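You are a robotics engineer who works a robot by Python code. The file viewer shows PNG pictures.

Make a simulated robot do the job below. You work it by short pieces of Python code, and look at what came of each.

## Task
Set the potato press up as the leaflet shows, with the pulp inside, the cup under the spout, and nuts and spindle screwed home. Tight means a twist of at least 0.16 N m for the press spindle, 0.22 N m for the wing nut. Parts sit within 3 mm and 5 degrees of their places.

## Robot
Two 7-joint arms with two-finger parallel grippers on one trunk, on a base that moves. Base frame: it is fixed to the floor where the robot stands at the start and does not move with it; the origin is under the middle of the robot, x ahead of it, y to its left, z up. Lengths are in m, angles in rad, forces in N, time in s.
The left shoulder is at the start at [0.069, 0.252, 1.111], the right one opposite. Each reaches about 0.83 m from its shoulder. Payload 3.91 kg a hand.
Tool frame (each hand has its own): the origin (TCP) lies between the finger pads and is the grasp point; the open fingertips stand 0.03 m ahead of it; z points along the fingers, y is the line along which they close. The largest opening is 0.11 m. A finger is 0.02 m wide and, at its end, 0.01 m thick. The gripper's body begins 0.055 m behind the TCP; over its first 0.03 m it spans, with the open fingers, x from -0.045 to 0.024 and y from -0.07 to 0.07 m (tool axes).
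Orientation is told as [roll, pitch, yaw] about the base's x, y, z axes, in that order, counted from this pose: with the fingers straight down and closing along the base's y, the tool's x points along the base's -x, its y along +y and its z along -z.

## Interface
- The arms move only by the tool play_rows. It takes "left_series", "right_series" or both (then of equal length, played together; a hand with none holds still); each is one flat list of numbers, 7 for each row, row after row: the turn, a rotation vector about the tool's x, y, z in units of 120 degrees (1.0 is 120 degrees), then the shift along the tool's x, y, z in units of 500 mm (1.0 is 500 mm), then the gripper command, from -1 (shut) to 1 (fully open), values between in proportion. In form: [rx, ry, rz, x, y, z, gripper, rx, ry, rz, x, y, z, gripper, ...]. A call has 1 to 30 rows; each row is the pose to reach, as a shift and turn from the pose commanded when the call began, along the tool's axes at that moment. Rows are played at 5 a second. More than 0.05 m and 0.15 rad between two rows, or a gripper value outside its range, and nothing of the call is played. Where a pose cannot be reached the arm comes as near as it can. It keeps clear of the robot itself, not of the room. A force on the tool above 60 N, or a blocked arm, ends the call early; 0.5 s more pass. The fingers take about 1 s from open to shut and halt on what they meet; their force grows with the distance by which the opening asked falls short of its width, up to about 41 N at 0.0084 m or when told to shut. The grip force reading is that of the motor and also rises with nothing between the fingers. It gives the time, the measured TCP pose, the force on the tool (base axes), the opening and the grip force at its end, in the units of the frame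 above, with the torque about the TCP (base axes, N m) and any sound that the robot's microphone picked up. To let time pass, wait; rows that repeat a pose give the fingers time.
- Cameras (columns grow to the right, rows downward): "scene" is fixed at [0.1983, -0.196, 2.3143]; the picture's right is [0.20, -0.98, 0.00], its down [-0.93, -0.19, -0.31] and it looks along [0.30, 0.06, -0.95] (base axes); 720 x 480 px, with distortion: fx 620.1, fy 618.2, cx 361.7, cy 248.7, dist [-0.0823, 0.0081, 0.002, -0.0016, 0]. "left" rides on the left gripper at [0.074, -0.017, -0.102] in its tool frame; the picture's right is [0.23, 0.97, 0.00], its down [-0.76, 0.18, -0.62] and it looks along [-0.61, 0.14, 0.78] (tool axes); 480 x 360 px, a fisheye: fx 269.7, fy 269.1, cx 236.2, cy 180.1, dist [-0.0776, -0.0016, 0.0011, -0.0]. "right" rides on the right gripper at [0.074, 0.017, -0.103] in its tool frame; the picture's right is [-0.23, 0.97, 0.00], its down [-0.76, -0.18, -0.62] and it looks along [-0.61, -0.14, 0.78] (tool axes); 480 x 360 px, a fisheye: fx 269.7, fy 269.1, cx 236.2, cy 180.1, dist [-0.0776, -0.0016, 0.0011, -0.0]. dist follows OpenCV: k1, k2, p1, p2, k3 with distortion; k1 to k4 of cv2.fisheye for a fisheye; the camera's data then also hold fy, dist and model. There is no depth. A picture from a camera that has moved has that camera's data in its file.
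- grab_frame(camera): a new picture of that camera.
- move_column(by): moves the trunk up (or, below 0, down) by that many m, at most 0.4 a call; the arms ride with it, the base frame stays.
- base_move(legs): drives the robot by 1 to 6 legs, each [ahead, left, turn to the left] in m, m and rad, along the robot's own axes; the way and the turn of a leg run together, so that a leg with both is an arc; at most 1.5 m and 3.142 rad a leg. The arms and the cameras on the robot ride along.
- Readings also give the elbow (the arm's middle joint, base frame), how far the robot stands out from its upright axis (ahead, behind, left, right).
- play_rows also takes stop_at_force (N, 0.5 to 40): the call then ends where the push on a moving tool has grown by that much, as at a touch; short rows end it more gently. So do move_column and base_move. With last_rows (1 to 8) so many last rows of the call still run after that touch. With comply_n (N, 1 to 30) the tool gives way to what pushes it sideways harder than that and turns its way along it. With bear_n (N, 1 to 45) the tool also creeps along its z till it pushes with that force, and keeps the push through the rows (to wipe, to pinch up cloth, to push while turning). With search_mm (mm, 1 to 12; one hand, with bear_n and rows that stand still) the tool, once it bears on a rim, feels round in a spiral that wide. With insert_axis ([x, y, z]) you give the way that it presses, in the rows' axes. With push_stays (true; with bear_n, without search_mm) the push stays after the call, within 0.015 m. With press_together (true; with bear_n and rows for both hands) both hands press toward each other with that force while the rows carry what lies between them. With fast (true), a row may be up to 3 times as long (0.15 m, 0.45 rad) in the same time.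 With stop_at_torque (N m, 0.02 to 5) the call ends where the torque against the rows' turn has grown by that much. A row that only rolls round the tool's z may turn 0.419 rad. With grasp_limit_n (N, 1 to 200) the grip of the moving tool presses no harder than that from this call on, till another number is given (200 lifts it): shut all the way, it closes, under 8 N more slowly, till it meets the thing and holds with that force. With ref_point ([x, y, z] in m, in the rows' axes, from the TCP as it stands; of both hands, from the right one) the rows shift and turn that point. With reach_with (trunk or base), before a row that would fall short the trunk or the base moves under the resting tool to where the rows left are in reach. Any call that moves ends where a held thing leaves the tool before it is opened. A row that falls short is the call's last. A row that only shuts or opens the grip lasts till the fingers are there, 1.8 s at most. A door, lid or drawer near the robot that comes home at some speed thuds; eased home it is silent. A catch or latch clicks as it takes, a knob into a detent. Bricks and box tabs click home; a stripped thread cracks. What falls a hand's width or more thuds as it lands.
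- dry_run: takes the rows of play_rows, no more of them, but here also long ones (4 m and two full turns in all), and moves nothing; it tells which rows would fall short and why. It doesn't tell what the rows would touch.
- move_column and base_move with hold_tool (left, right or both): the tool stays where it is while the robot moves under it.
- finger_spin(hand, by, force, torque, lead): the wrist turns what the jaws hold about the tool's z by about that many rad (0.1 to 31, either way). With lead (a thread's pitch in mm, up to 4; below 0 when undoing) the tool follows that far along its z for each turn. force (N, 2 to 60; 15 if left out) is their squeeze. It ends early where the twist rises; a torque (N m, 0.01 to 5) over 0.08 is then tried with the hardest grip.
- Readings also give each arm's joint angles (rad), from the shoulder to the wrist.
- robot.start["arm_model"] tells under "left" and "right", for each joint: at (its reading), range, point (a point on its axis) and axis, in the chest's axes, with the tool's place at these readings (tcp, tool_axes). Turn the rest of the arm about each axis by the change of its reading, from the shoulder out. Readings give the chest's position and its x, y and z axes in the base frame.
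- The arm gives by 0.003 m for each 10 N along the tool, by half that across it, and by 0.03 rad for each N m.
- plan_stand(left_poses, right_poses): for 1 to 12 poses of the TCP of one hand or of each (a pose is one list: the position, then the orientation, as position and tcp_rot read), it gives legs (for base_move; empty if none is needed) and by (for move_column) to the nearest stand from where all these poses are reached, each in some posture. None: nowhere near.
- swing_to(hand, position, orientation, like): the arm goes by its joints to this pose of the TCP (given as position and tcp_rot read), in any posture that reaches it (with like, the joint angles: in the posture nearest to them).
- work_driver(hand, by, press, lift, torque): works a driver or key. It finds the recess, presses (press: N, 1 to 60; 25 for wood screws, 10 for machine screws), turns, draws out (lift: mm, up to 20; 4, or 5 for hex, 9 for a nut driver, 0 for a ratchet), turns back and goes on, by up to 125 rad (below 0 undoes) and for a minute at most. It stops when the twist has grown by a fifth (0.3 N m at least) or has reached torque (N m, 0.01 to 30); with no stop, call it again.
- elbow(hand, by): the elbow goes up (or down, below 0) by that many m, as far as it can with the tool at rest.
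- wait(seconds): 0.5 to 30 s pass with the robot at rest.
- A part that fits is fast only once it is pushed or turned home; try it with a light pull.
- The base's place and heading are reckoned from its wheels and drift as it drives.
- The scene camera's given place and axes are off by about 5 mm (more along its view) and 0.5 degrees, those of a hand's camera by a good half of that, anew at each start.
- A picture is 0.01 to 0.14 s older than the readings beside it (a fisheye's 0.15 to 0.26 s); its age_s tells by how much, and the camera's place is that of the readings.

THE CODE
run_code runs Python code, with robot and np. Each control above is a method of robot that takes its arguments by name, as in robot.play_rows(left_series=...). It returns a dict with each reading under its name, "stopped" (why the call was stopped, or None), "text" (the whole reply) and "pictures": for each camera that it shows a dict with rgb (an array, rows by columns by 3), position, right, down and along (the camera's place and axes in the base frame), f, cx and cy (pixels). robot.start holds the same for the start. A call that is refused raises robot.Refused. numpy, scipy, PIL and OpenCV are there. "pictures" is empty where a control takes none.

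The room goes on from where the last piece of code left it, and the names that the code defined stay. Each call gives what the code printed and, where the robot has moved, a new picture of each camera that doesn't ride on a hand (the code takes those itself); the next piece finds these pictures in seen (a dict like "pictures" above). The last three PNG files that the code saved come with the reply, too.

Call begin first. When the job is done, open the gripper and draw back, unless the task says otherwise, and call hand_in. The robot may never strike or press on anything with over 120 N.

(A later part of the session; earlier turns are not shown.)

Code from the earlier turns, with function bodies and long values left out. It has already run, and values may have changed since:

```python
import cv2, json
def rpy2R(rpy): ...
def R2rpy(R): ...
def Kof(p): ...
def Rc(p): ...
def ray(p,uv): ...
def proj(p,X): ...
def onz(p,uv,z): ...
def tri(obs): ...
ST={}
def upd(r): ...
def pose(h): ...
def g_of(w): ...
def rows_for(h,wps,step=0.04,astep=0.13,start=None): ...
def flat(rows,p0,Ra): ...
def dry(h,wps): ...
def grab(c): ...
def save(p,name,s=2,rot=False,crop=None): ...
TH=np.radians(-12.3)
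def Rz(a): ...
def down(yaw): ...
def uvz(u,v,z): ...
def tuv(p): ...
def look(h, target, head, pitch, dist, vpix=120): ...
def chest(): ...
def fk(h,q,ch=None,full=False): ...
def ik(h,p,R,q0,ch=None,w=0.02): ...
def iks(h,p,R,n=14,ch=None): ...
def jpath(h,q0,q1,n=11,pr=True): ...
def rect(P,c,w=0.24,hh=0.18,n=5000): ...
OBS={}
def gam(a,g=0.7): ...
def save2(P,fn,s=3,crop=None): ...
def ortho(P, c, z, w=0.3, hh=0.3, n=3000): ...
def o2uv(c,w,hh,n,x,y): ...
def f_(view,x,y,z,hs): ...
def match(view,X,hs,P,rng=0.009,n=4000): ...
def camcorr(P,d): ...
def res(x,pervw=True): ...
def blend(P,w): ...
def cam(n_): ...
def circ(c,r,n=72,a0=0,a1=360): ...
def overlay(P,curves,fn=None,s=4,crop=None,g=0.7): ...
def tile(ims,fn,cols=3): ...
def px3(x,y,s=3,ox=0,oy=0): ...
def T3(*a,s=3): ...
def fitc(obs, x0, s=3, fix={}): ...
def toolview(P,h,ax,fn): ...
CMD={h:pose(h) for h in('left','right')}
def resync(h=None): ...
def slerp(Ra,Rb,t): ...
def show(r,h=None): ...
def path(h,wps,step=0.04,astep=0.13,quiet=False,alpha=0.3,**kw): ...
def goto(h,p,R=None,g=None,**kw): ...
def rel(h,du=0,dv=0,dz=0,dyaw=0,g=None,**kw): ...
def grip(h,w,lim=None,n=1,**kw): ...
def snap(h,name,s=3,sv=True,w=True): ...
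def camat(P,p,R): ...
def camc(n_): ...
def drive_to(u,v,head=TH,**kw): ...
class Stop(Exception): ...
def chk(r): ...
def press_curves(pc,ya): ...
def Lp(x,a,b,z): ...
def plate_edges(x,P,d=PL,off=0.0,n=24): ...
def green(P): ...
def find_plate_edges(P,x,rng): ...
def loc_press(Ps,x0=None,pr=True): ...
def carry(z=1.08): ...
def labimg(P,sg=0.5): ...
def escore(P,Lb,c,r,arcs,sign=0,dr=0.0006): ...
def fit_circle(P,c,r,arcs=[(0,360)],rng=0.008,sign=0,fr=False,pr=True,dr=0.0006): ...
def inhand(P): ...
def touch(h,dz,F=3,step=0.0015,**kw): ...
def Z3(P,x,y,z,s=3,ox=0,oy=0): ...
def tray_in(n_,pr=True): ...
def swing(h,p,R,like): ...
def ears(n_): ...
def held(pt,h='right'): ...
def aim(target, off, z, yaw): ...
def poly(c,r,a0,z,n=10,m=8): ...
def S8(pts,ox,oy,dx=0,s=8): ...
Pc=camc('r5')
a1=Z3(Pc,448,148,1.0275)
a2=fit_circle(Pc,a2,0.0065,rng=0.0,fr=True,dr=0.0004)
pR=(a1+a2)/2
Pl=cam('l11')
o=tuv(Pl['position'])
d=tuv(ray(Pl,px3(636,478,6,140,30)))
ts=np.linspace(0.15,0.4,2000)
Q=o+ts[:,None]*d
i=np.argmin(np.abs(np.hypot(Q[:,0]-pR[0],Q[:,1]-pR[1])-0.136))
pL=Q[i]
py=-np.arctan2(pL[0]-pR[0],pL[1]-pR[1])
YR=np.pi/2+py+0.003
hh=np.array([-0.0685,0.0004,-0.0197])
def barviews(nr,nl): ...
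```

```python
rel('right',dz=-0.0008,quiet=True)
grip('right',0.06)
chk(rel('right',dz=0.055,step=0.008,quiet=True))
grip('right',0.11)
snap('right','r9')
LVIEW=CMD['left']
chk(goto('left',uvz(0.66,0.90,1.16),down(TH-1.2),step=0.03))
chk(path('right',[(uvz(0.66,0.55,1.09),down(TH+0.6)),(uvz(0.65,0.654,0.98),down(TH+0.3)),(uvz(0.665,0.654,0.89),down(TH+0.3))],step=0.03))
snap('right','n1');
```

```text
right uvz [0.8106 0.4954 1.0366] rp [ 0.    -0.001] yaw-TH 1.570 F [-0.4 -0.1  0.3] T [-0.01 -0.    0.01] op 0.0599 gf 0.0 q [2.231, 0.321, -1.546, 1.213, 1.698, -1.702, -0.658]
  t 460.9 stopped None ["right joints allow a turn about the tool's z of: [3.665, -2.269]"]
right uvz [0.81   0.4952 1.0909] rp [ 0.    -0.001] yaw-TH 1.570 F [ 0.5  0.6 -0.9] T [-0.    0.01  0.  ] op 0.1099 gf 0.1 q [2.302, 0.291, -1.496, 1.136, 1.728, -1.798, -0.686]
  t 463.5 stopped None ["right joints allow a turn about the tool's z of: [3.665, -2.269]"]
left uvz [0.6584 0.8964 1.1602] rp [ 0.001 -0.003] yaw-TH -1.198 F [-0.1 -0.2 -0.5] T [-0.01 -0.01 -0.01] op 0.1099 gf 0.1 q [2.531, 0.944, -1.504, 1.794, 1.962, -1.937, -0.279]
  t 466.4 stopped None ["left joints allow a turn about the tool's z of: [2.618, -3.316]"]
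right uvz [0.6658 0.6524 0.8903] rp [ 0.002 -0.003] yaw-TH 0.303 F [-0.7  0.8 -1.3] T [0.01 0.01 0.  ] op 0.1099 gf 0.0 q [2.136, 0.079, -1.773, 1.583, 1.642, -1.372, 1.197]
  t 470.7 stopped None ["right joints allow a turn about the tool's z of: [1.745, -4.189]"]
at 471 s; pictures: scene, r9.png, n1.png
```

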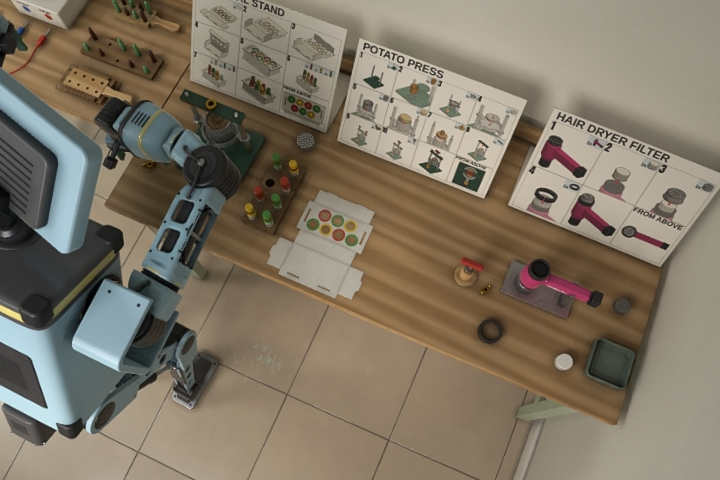

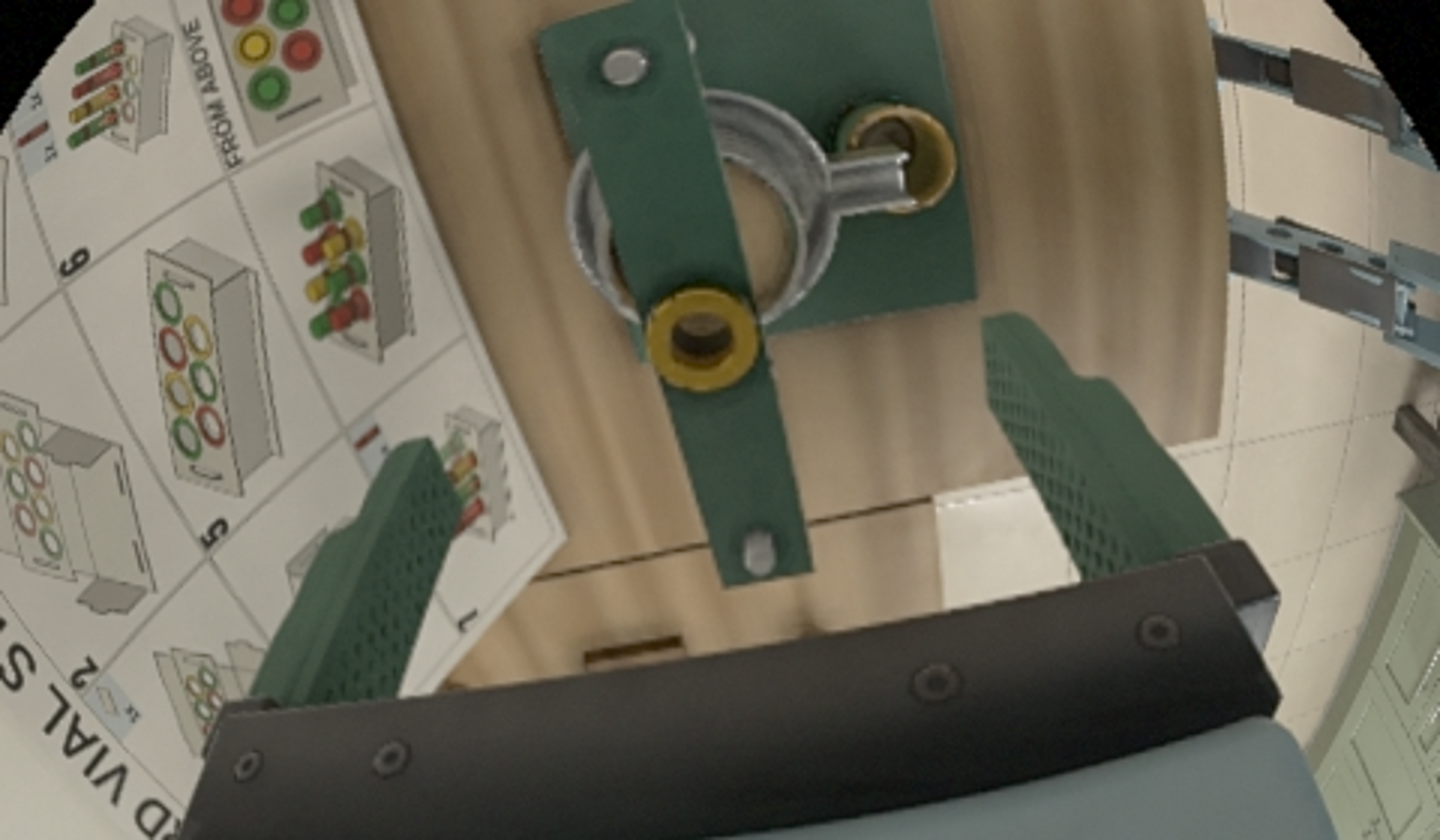

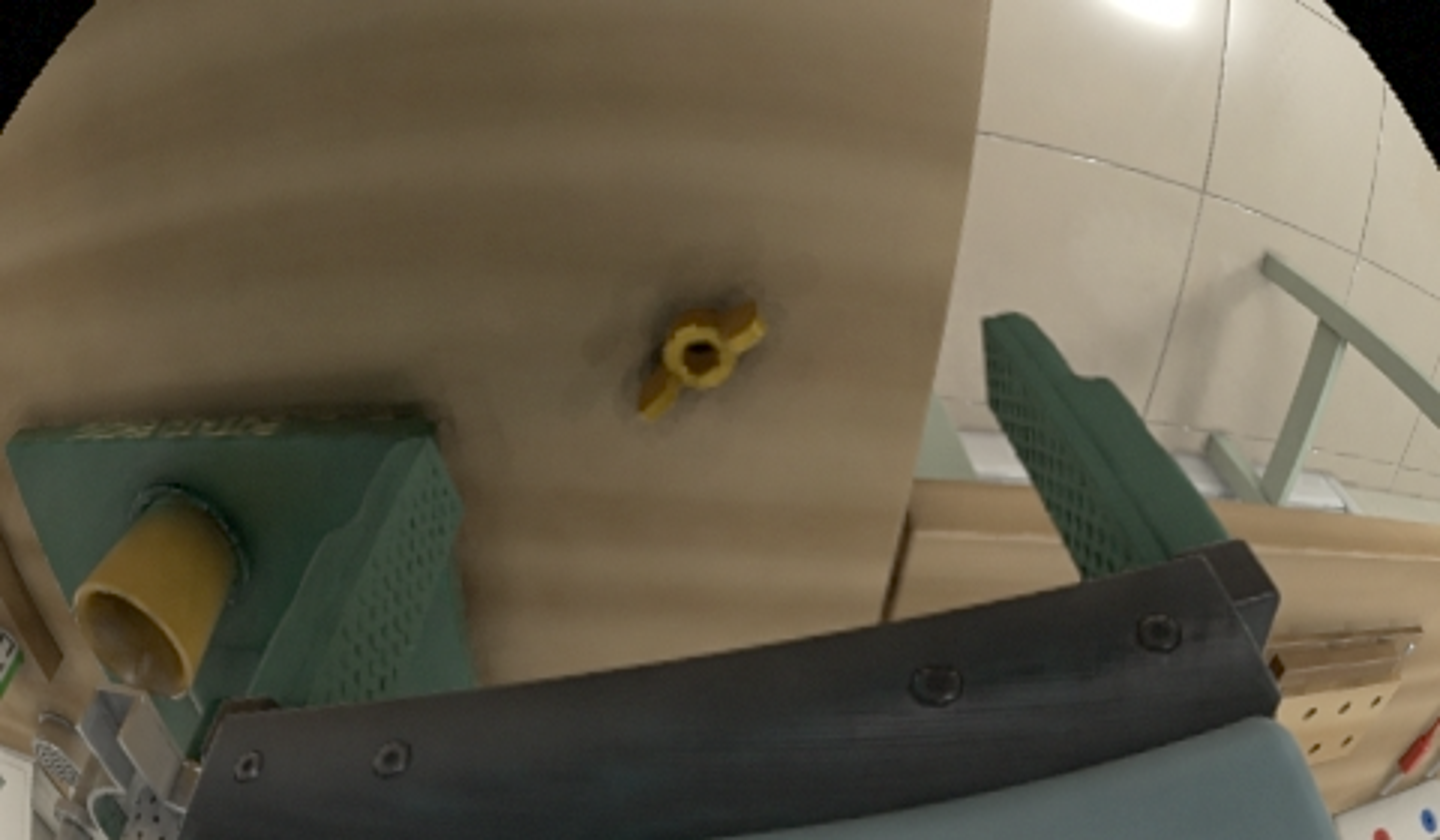

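```python
Pc=camc('n1')
nc=Z3(Pc,699,356,0.832);w1=Z3(Pc,650,410,0.837);w2=Z3(Pc,757,328,0.837);print(nc,w1,w2,np.linalg.norm(w1-w2))
wa=np.arctan2(w1[1]-w2[1],w1[0]-w2[0]);print('wing dir',wa)
p,R=look('right',uvz(nc[0],nc[1],0.83),TH+wa+np.pi/2,np.radians(45),0.185,160);print(tuv(p))
chk(goto('right',p,R,step=0.02));snap('right','n2',sv=False)
def zoom(n_,X,r=30,s=14,g=0.6):
    P=cam(n_);m_=np.round(proj(P,uvz(*X))).astype(int);x0=int(np.clip(m_[0]-r,0,480-2*r));y0=int(np.clip(m_[1]-r,0,360-2*r));print(n_,'crop',x0,y0)
    return cv2.resize(gam(P['rgb'],g)[y0:y0+2*r,x0:x0+2*r],None,fx=s,fy=s,interpolation=cv2.INTER_CUBIC)
tile([zoom('n1',nc,35,12),zoom('n2',nc,35,12)],'a.png',2)
```

```text
[0.6655 0.6526 0.832 ] [0.6772 0.6423 0.837 ] [0.6555 0.6643 0.837 ] 0.030913067239367563
wing dir -0.7910644066530166
[0.6392 0.6257 0.875 ]
right uvz [0.6389 0.625  0.8764] rp [-0.045 -0.189] yaw-TH 1.018 F [-0.9  0.   1. ] T [0.02 0.02 0.01] op 0.1099 gf 0.1 q [2.124, 0.239, -1.824, 1.897, 1.396, -1.208, 0.698]
  t 472.7 stopped None ["right joints allow a turn about the tool's z of: [2.618, -3.665]"]
n1 crop 198 82
n2 crop 201 124
at 473 s; pictures: scene, a.png
```

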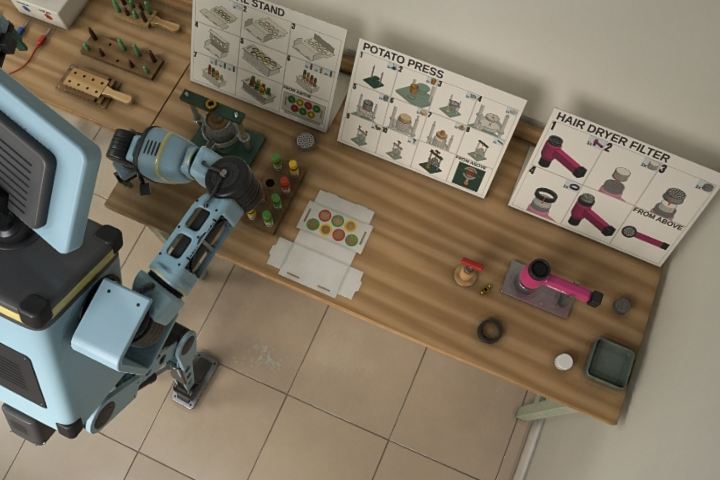

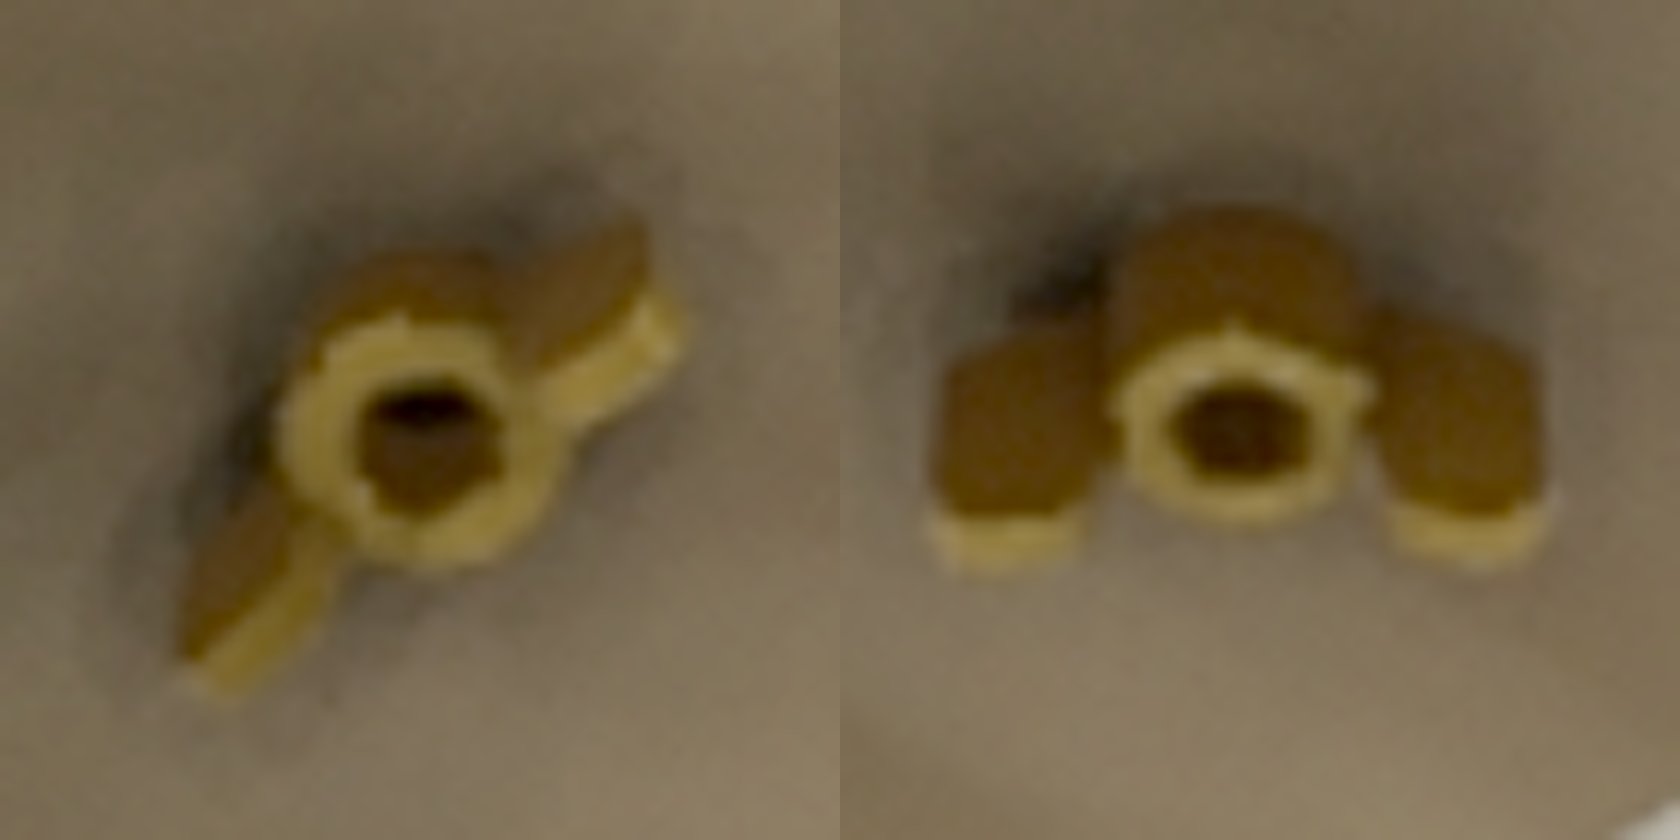

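```python
def TZ(a,b): 
    X,e=tri([(camc('n1'),px3(a[0],a[1],12,198,82)),(camc('n2'),px3(b[0]-840,b[1],12,201,124))]);return tuv(X),e
print('hub top',TZ((428,447),(1241,432)))
print('wing A top',TZ((235,655),(1000,545)));print('wing B top',TZ((640,350),(1480,540)))
# wing outline in the wing plane from n2
hc=TZ((428,447),(1241,432))[0];P=camc('n2');nrm=uvz(-np.sin(wa),np.cos(wa),0);wd=uvz(np.cos(wa),np.sin(wa),0)
for nm,(x,y),off in[('A low out',(945,370),-.002),('A top out',(935,510),-.002),('A top in',(1090,510),-.002),('A low in',(1100,310),-.002),('B low out',(1535,365),-.002),('B top out',(1548,500),-.002),('hub low front',(1235,203),-.0075),('hub top front',(1235,335),-.0075),('hub L',(1120,425),0),('hub R',(1362,425),0)]:
    d=ray(P,px3(x-840,y,12,201,124));t=((uvz(*hc)-P['position'])@nrm+off)/(d@nrm);X=P['position']+t*d;print(nm,round((X-uvz(*hc))@wd,4),round(X[2],4))
```

```text
hub top (array([0.6674, 0.653 , 0.8292]), [[-0.1, 0.3], [0.2, -0.2]])
wing A top (array([0.6765, 0.6428, 0.8387]), [[-0.2, 0.5], [0.4, -0.3]])
wing B top (array([0.6576, 0.6634, 0.8371]), [[-0.5, 1.2], [1.1, -0.7]])
A low out 0.0178 0.8259
A top out 0.0176 0.8374
A top in 0.0087 0.8375
A low in 0.0087 0.8208
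B low out -0.0173 0.8258
B top out -0.0174 0.8369
hub low front 0.0005 0.8174
hub top front 0.0004 0.8289
hub L 0.0073 0.8287
hub R -0.007 0.8288
at 473 s; pictures: none, as the robot has not moved
```

```python
def pick_nut(c,th,tag):
    chk(goto('right',uvz(c[0],c[1],0.89),down(TH+th),g=g_of(0.052),step=0.02,quiet=True))
    chk(goto('right',uvz(c[0],c[1],0.872),down(TH+th),step=0.01,quiet=True))
    snap('right',tag+'a',sv=False);P=camc(tag+'a')
    c2=fit_circle(P,(c[0],c[1],0.8293),0.0042,rng=0.003,sign=-1,dr=0.0005)
    return c2
def nutmodel(c,th,zb):
    y=np.array([-np.sin(th),np.cos(th)]);x=np.array([np.cos(th),np.sin(th)]);W=[]
    for s in(-1,1):
        pts=[c[:2]+s*r*y+t*x for r,t in[(0.0087,-.002),(0.0175,-.002),(0.0175,.002),(0.0087,.002),(0.0087,-.002)]]
        W+=[np.linspace(uvz(*pts[i],zb+0.018),uvz(*pts[i+1],zb+0.018),6) for i in range(4)]
    return [np.vstack([circ((c[0],c[1],zb+0.0098),0.0075,30),circ((c[0],c[1],zb+0.0098),0.004,20)]),np.vstack(W),circ((c[0],c[1],zb),0.0075,30)]
c2=pick_nut((0.6672,0.653),0.77,'n3')
overlay(camc('n3a'),nutmodel(c2,0.77,0.8195),'a.png',s=12);
```

```text
circle [0.6676 0.6524 0.8293] r 0.0042 score 3.87
at 476 s; pictures: scene, a.png
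```

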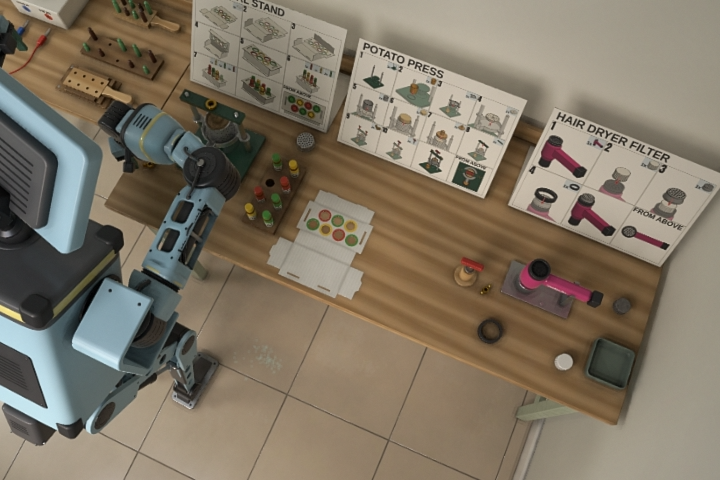

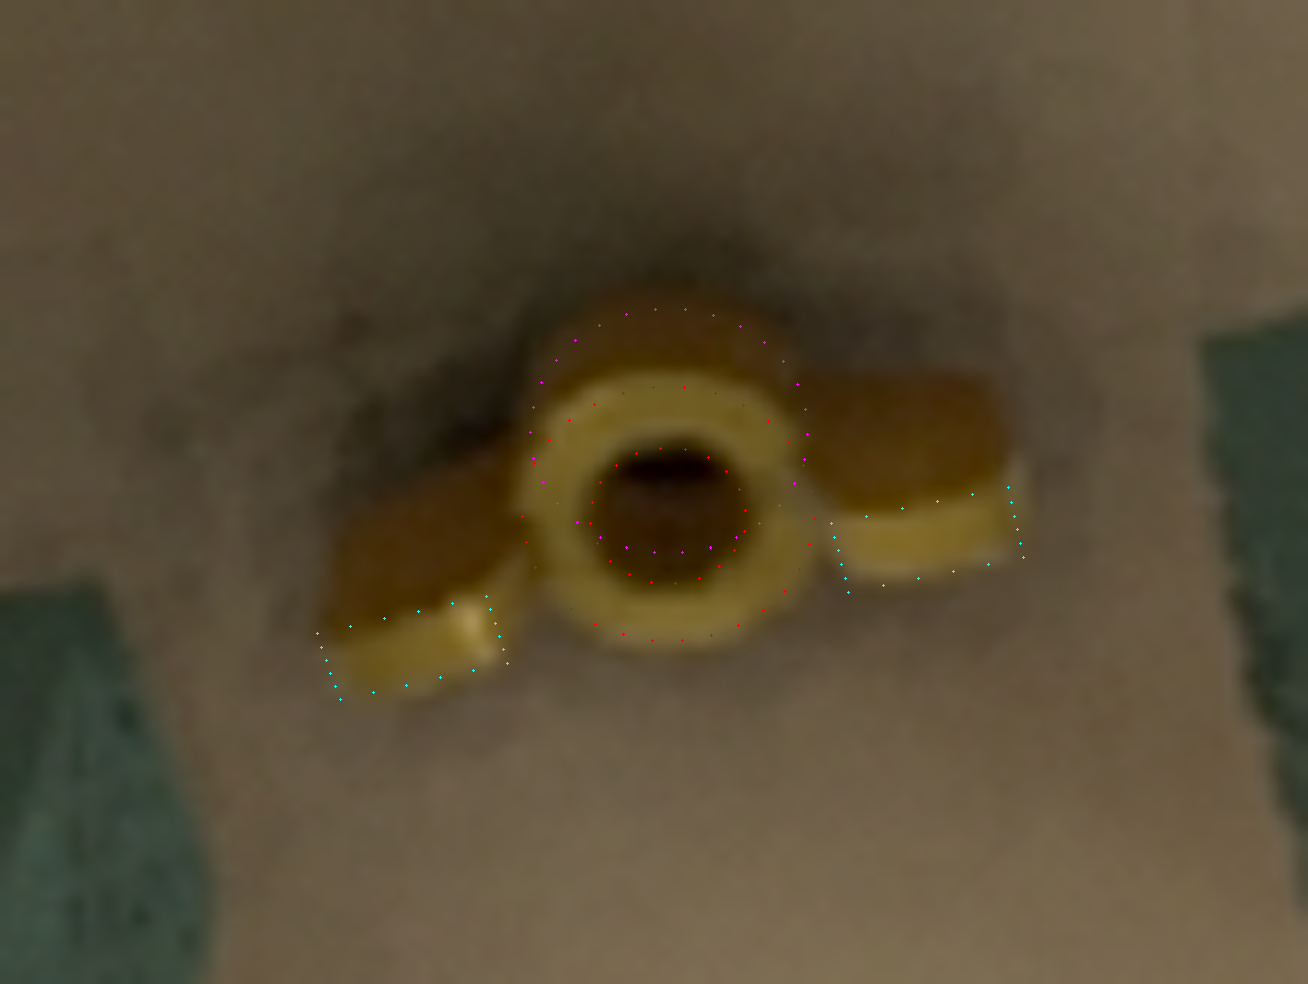

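```python
chk(goto('right',aim(c2,(0,0.0003),0.8535,0.77),down(TH+0.77),step=0.004,alpha=0,stop_at_force=4))
grip('right',0,lim=30,n=2)
snap('right','n4',sv=False)
chk(rel('right',dz=0.015,step=0.003));snap('right','n5',sv=False)
ims=[]
for n_ in('n4','n5'):
    nh=fit_circle(inhand(n_),(0,0,-0.0242),0.0042,rng=0.002,sign=-1,dr=0.0005)
    ims.append(overlay(inhand(n_),nutmodel(nh,0,-0.034),s=9,crop=(185,95,290,175)))
tile(ims,'a.png',2)
```

```text
right uvz [0.6681 0.6521 0.8542] rp [0. 0.] yaw-TH 0.772 F [ 0.  -0.1  0.7] T [ 0.02  0.01 -0.03] op 0.0519 gf 0.1 q [2.08, 0.068, -1.819, 1.553, 1.593, -1.325, 0.721]
  t 477.0 stopped None ["right joints allow a turn about the tool's z of: [2.269, -3.665]"]
right uvz [0.6682 0.6521 0.8538] rp [0. 0.] yaw-TH 0.772 F [ 0.3 -0.3  0.8] T [ 0.   -0.01  0.03] op 0.0346 gf 24.4 q [2.08, 0.068, -1.819, 1.553, 1.593, -1.325, 0.719]
  t 478.5 stopped None ["right joints allow a turn about the tool's z of: [2.269, -3.665]"]
right uvz [0.668  0.6506 0.8674] rp [0. 0.] yaw-TH 0.772 F [ 0.4 -0.4 -0.3] T [-0.05 -0.02  0.02] op 0.0346 gf 24.1 q [2.1, 0.075, -1.799, 1.564, 1.611, -1.347, 0.719]
  t 480.4 stopped None ["right joints allow a turn about the tool's z of: [2.269, -3.665]"]
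circle [ 0.0002  0.0003 -0.0242] r 0.0042 score 3.91
circle [ 0.0002  0.0003 -0.0242] r 0.0042 score 3.30
at 481 s; pictures: scene, a.png
```

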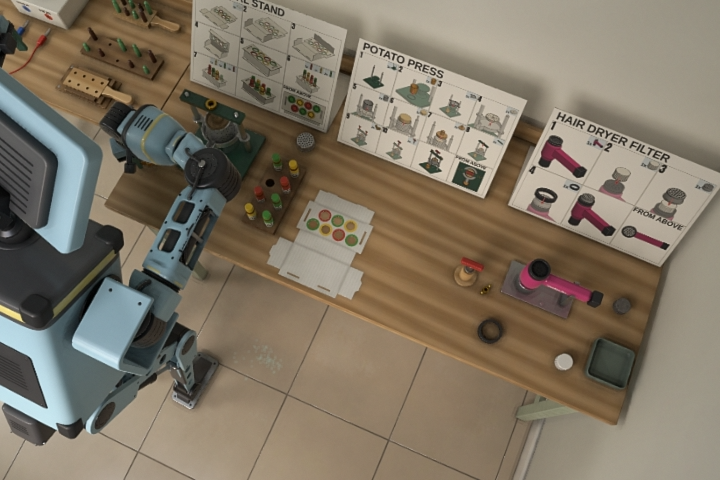

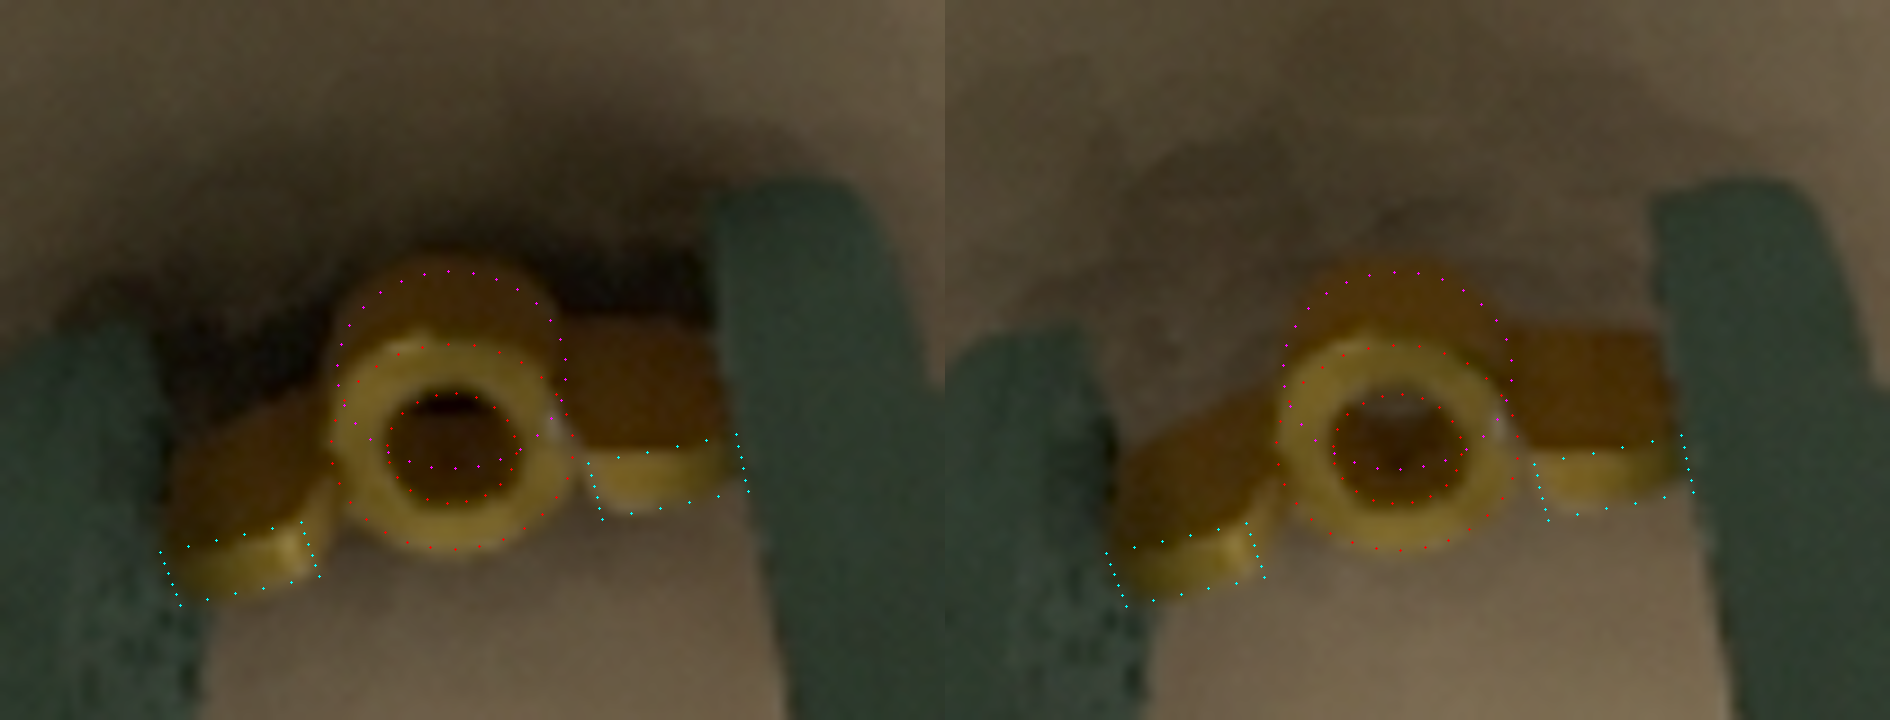

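```python
chk(rel('right',dz=0.05,step=0.015,quiet=True))
chk(path('right',[(uvz(0.66,0.63,1.09),down(TH+0.5)),(uvz(0.78,0.565,1.095),down(TH+0.2))],step=0.025,quiet=True))
def stud_views(c,yaws,tag,z=1.078):
    for i,ya in enumerate(yaws):
        chk(goto('right',aim(c,(-0.022,0),z,ya),down(TH+ya),step=0.015,astep=0.14,quiet=True))
        snap('right',tag+str(i),sv=False)
    return [overlay(camc(tag+str(i)),[circ((c[0],c[1],1.028),0.0035,16),circ((c[0],c[1],1.0155),0.0047,16)],s=14,crop=(200,52,250,102)) for i in range(len(yaws))]
sL=np.array([0.8097,0.565])
tile(stud_views(sL,[0.2,1.75,3.3],'sl'),'a.png',3);print(ST['right_joint angles'])
```

```text
[2.269, 0.175, -1.466, 1.159, 1.709, -1.784, -2.278]
at 494 s; pictures: scene
```

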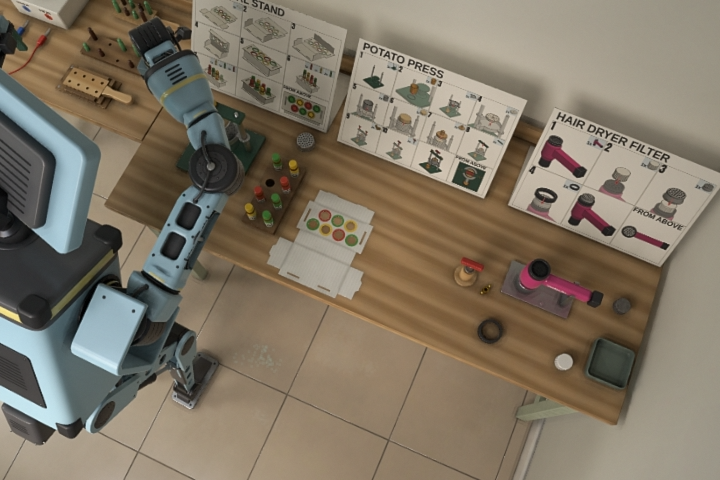

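View /workdir/runs/start0/a.png

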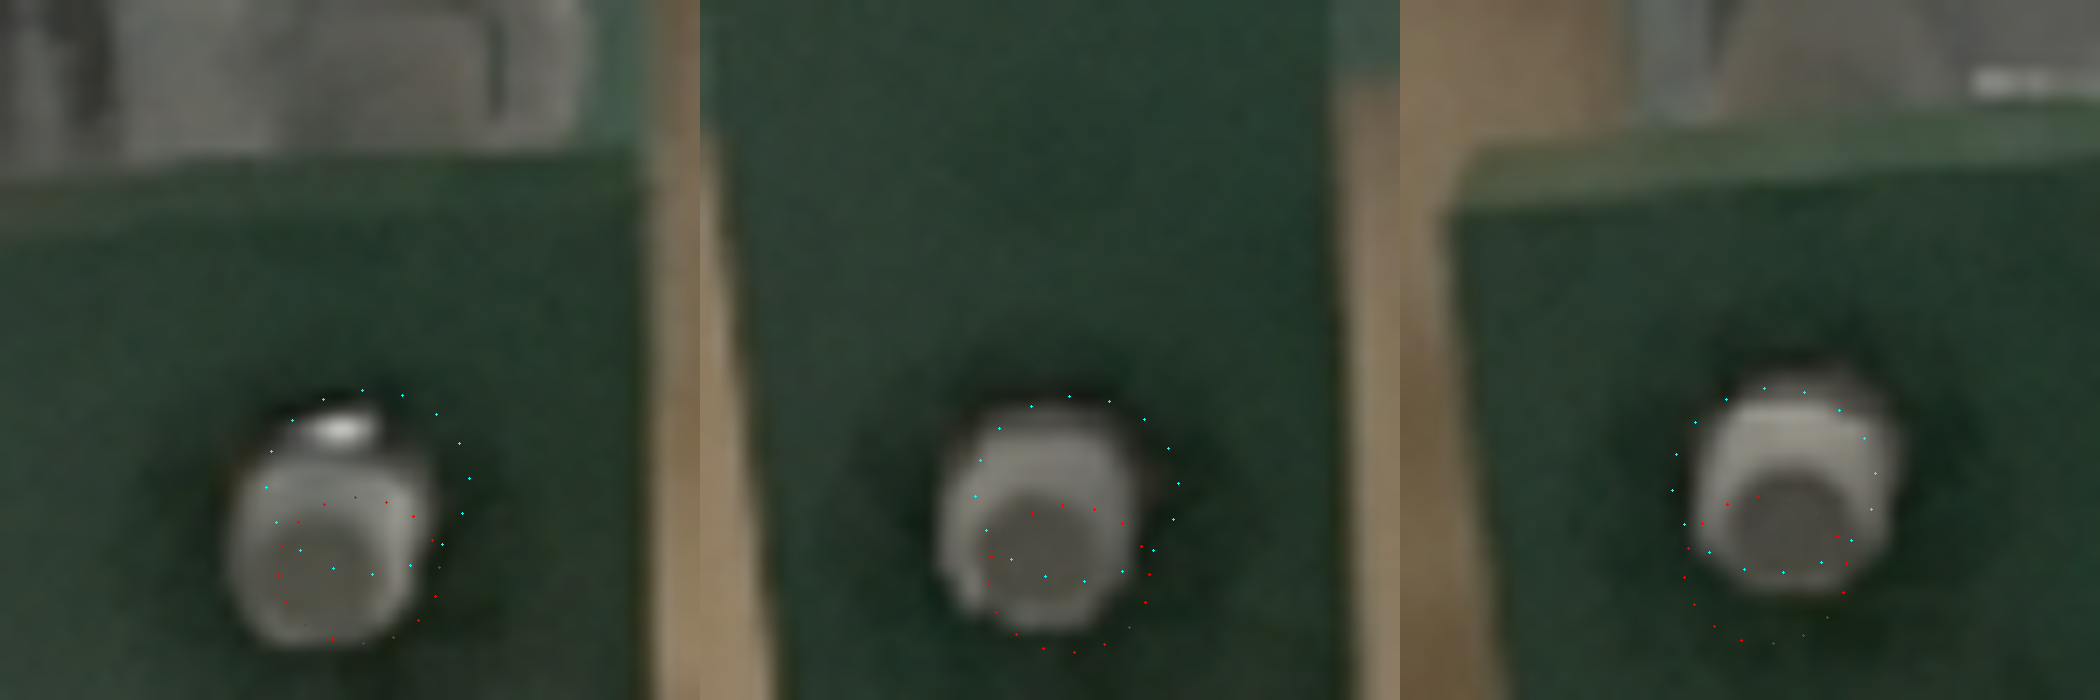

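```python
X,e=tri([(camc('sl%d'%i),px3(x,y,14,200,52)) for i,(x,y) in enumerate([(321,580),(339,551),(389,529)])]);sL=tuv(X);print(sL,e)
print([Z3(camc('sl%d'%i),x,y,sL[2],14,200,52) for i,(x,y) in enumerate([(321,580),(339,551),(389,529)])])
Y0=3.3
chk(goto('right',uvz(sL[0],sL[1],1.078),down(TH+Y0),step=0.01,alpha=0,quiet=True))
chk(goto('right',uvz(sL[0],sL[1],sL[2]+0.034+0.004),down(TH+Y0),step=0.004,alpha=0))
p,R=look('left',uvz(sL[0],sL[1],1.03),TH-1.25,np.radians(14),0.30,110);print(tuv(p),R2rpy(R))
dry('left',[(p,R)])
```

```text
[0.8109 0.5637 1.0266] [[0.8, 0.4], [0.1, -0.5], [0.3, 0.3]]
[array([0.8106, 0.5633, 1.0266]), array([0.811 , 0.5641, 1.0266]), array([0.811 , 0.5639, 1.0266])]
right uvz [0.8107 0.5616 1.064 ] rp [0.003 0.001] yaw-TH 3.299 F [ 0.   0.  -0.4] T [0.   0.   0.04] op 0.0346 gf 23.8 q [2.246, 0.122, -1.475, 1.023, 1.67, -1.772, -2.367]
  t 495.6 stopped None ["right joints allow a turn about the tool's z of: [5.411, -0.524]"]
[0.7585 0.7193 1.0998] [ 0.2869 -0.8809 -1.8302]
every row is in reach
at 496 s; pictures: scene
```

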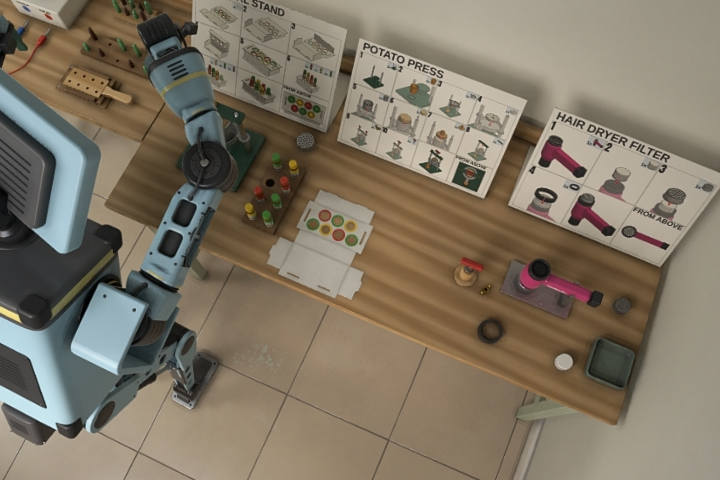

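```python
chk(goto('left',p,R,step=0.025))
snap('left','l15',sv=False);snap('right','n6',sv=False)
def nutviews(nr,nl,c,fn='nv.png'):
    hp=held((0.0002,0.0003,-0.034))
    cv=[np.vstack([circ((c[0],c[1],c[2]),0.003,16),circ((c[0],c[1],1.0155),0.0047,16)]),circ(hp,0.008,24)]
    m_=np.round(proj(cam(nl),uvz(c[0],c[1],1.03))).astype(int)
    tile([overlay(camc(nr),cv,s=11,crop=(195,90,275,170),g=0.55),overlay(cam(nl),cv,s=16,crop=(m_[0]-28,m_[1]-27,m_[0]+28,m_[1]+28),g=0.55)],fn,2)
nutviews('n6','l15',sL)
```

```text
left uvz [0.7575 0.717  1.0998] rp [ 0.283 -0.877] yaw-TH -1.614 F [-0.3  0.3  0. ] T [ 0.04  0.01 -0.01] op 0.1099 gf 0.1 q [2.086, 0.846, -1.335, 1.796, 1.941, -0.951, -0.59]
  t 497.9 stopped None ["left joints allow a turn about the tool's z of: [2.443, -4.189]"]
at 499 s; pictures: scene, nv.png
```

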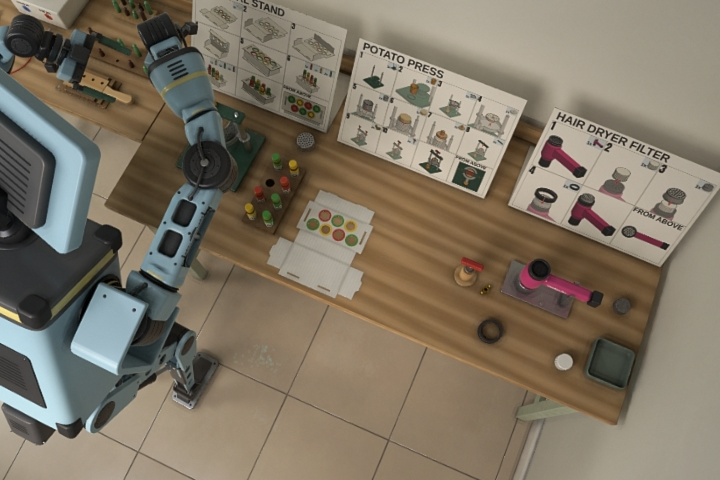

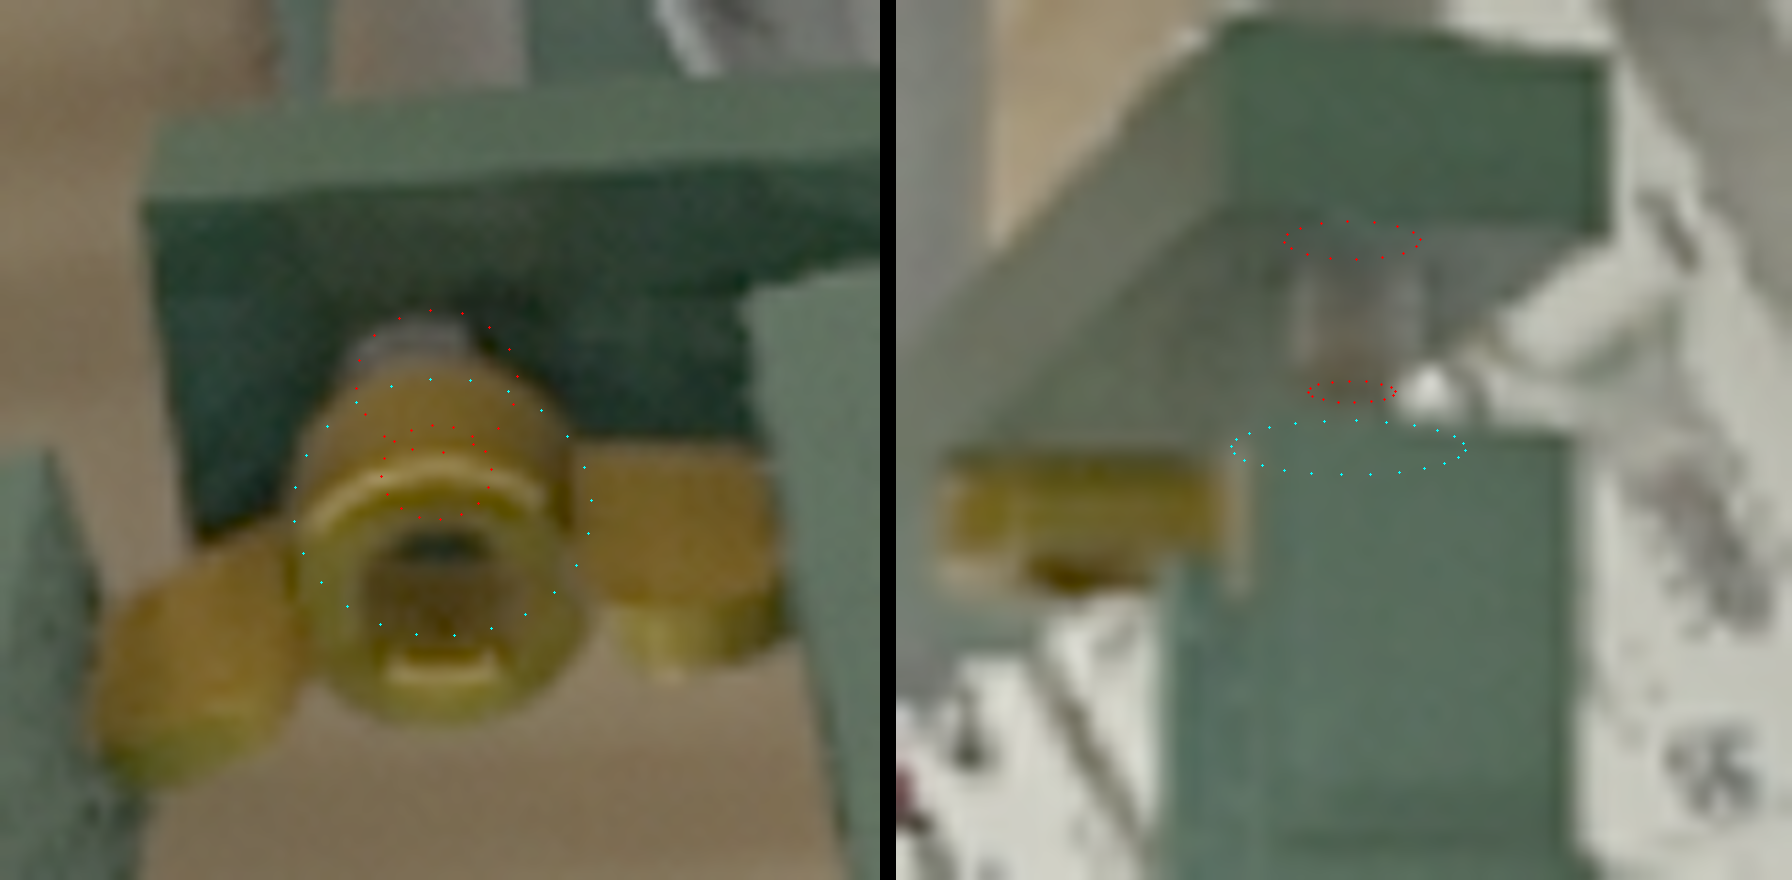

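```python
rel('right',dv=0.0008,dz=0.002);snap('right','n7',sv=False)
i1=overlay(camc('n7'),[circ(held((0.0002,0.0003,-0.034)),0.008,24),circ(held((0.0002,0.0003,-0.0511)),0.004,16)],s=12,crop=(205,95,265,155),g=0.55)
rel('right',dyaw=1.9-Y0);snap('right','n8',sv=False);snap('left','l16',sv=False)
i2=overlay(camc('n8'),[circ(held((0.0002,0.0003,-0.034)),0.008,24),circ(held((0.0002,0.0003,-0.0511)),0.004,16)],s=12,crop=(205,95,265,155),g=0.55)
m_=np.round(proj(cam('l16'),uvz(sL[0],sL[1],1.03))).astype(int)
i3=cv2.resize(gam(OBS['l16']['rgb'],0.55)[m_[1]-22:m_[1]+23,m_[0]-22:m_[0]+23],None,fx=16,fy=16,interpolation=cv2.INTER_CUBIC)
tile([i1,i2,i3],'nv2.png',2)
```

```text
right uvz [0.8091 0.5644 1.0671] rp [0.001 0.001] yaw-TH 3.299 F [-1.1 -1.1 -0.3] T [-0.03  0.03 -0.01] op 0.0346 gf 24.0 q [2.248, 0.119, -1.473, 1.018, 1.672, -1.773, -2.367]
  t 499.3 stopped None ["right joints allow a turn about the tool's z of: [5.411, -0.524]"]
right uvz [0.8097 0.5654 1.0667] rp [-0.002 -0.001] yaw-TH 1.898 F [-0.2 -0.1  0.4] T [-0.01  0.03  0.  ] op 0.0346 gf 23.6 q [2.243, 0.12, -1.487, 1.023, 1.681, -1.759, -0.965]
  t 502.4 stopped None ["right joints allow a turn about the tool's z of: [4.014, -1.92]"]
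at 503 s; pictures: scene, nv2.png
```

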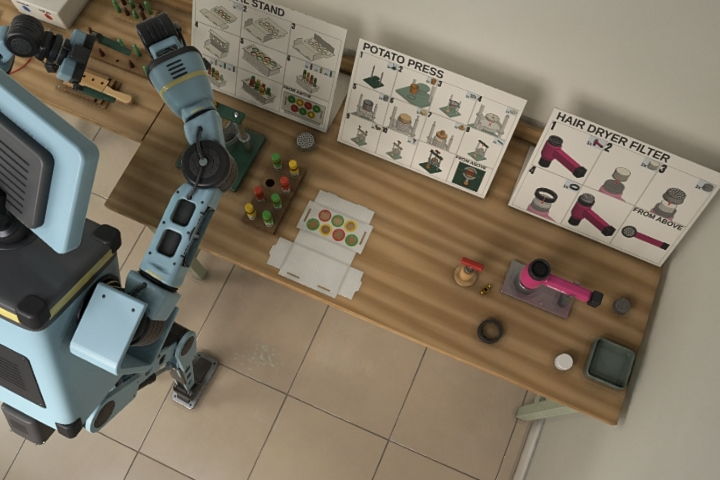

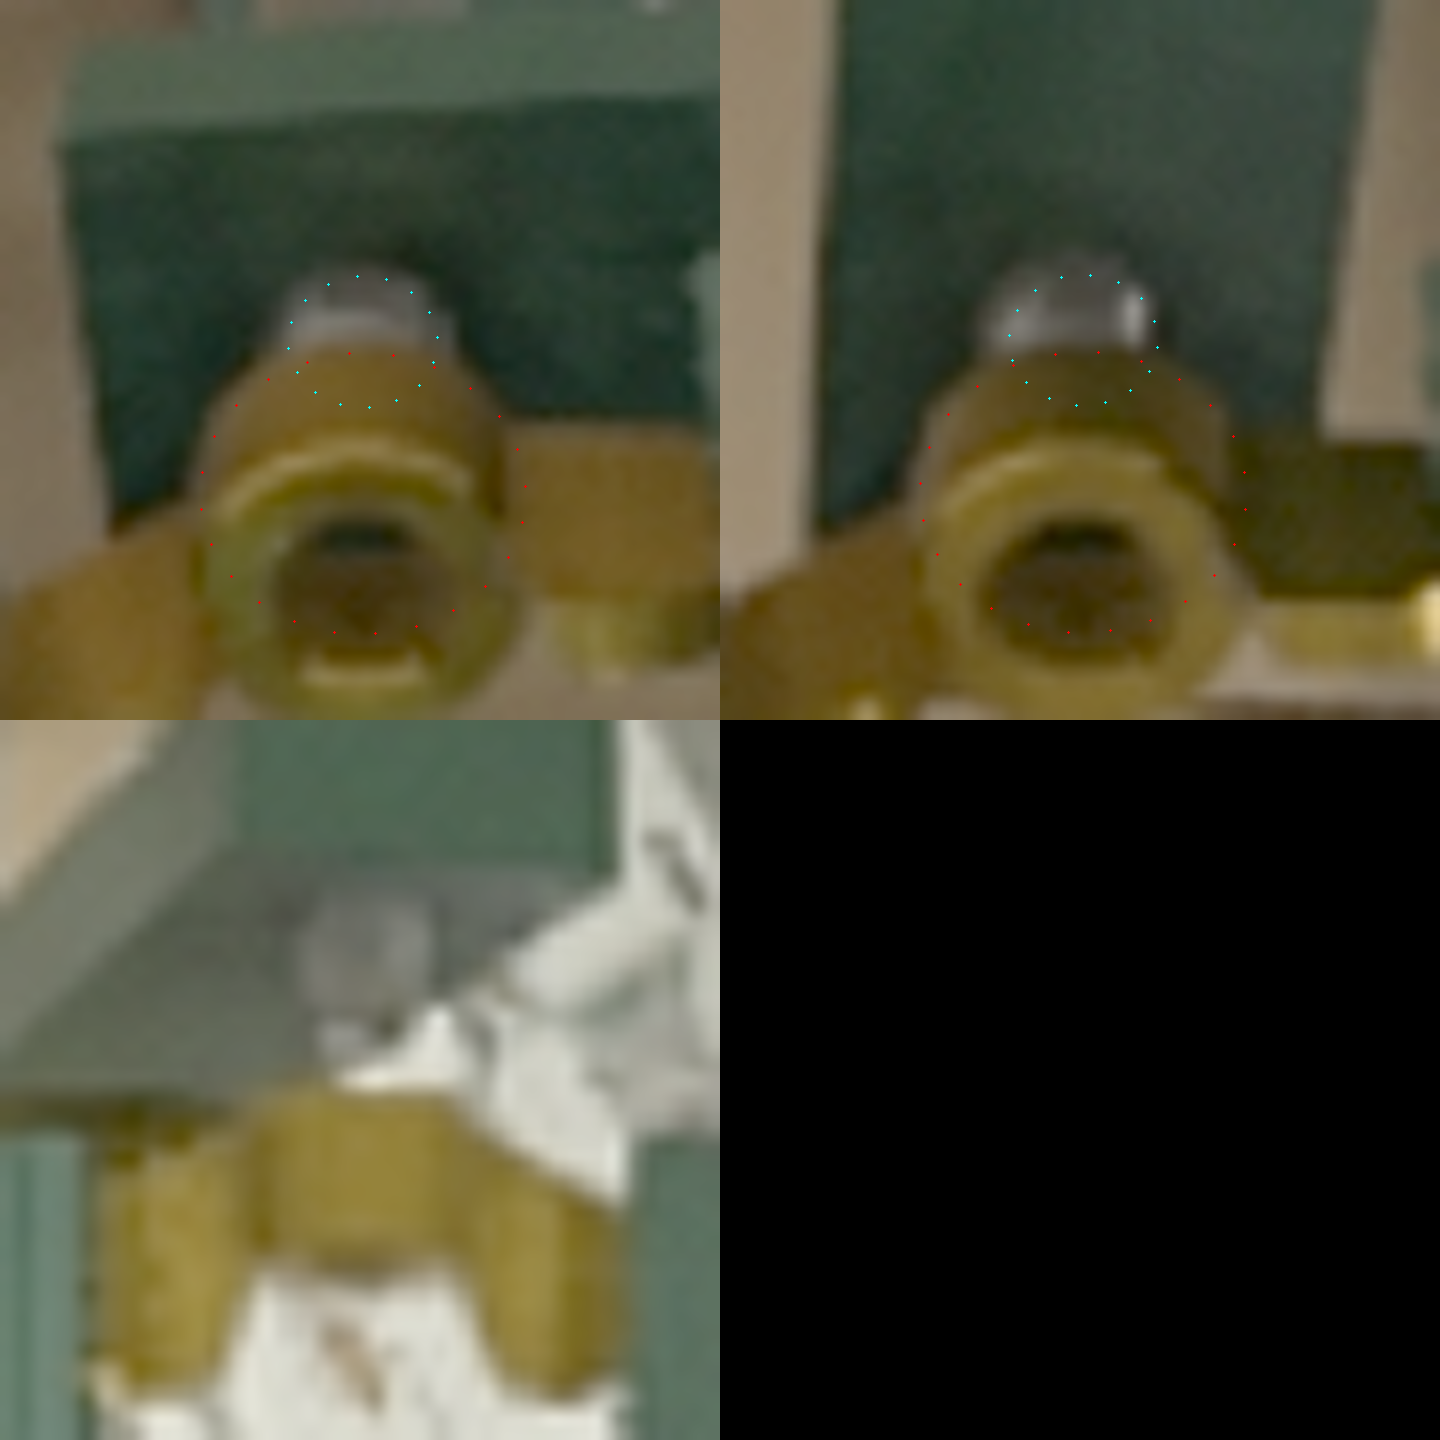

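```python
rel('right',du=0.0002,dyaw=3.45-1.9,quiet=True)
C0=CMD['right']
r=touch('right',-0.016,F=3,step=0.0007)
snap('right','n9',sv=False);snap('left','l17',sv=False);show(ST|{'text':''},'right');print(tuv(C0[0]))
def two(nr,nl,c,fn):
    m_=np.round(proj(cam(nl),uvz(c[0],c[1],1.03))).astype(int)
    tile([cv2.resize(gam(OBS[nr]['rgb'],0.55)[90:180,190:280],None,fx=9,fy=9,interpolation=cv2.INTER_CUBIC),cv2.resize(gam(OBS[nl]['rgb'],0.55)[m_[1]-30:m_[1]+30,m_[0]-30:m_[0]+30],None,fx=13.5,fy=13.5,interpolation=cv2.INTER_CUBIC)],fn,2)
two('n9','l17',sL,'nv3.png')
```

```text
right uvz [0.8114 0.5634 1.0586] rp [-0.001 -0.001] yaw-TH -2.834 F [ 0.9 -1.3  0.2] T [0.01 0.01 0.  ] op 0.0346 gf 24.0 q [2.194, 0.122, -1.44, 1.03, 1.623, -1.773, -2.517]
  t 510.0 stopped stopped in row 17 (right hand): the force on the tool changed by as much as was asked; the commanded pose now lies on the row's line, as far along as the tool got ["right joints allow a turn about the tool's z of: [5.585, -0.349]", "stopped in row 17 (right hand): the force on the tool changed by as much as was asked; the commanded pose now lies on the row's line, as far along as the tool got"]
right uvz [0.8114 0.5634 1.0586] rp [-0.001 -0.001] yaw-TH -2.834 F [-0.5 -0.6  0.2] T [0.02 0.02 0.  ] op 0.0346 gf 23.7 q [2.194, 0.122, -1.44, 1.03, 1.623, -1.773, -2.517]
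  t 511.1 stopped None ['']
[0.8111 0.5645 1.0666]
at 511 s; pictures: scene, nv3.png
```

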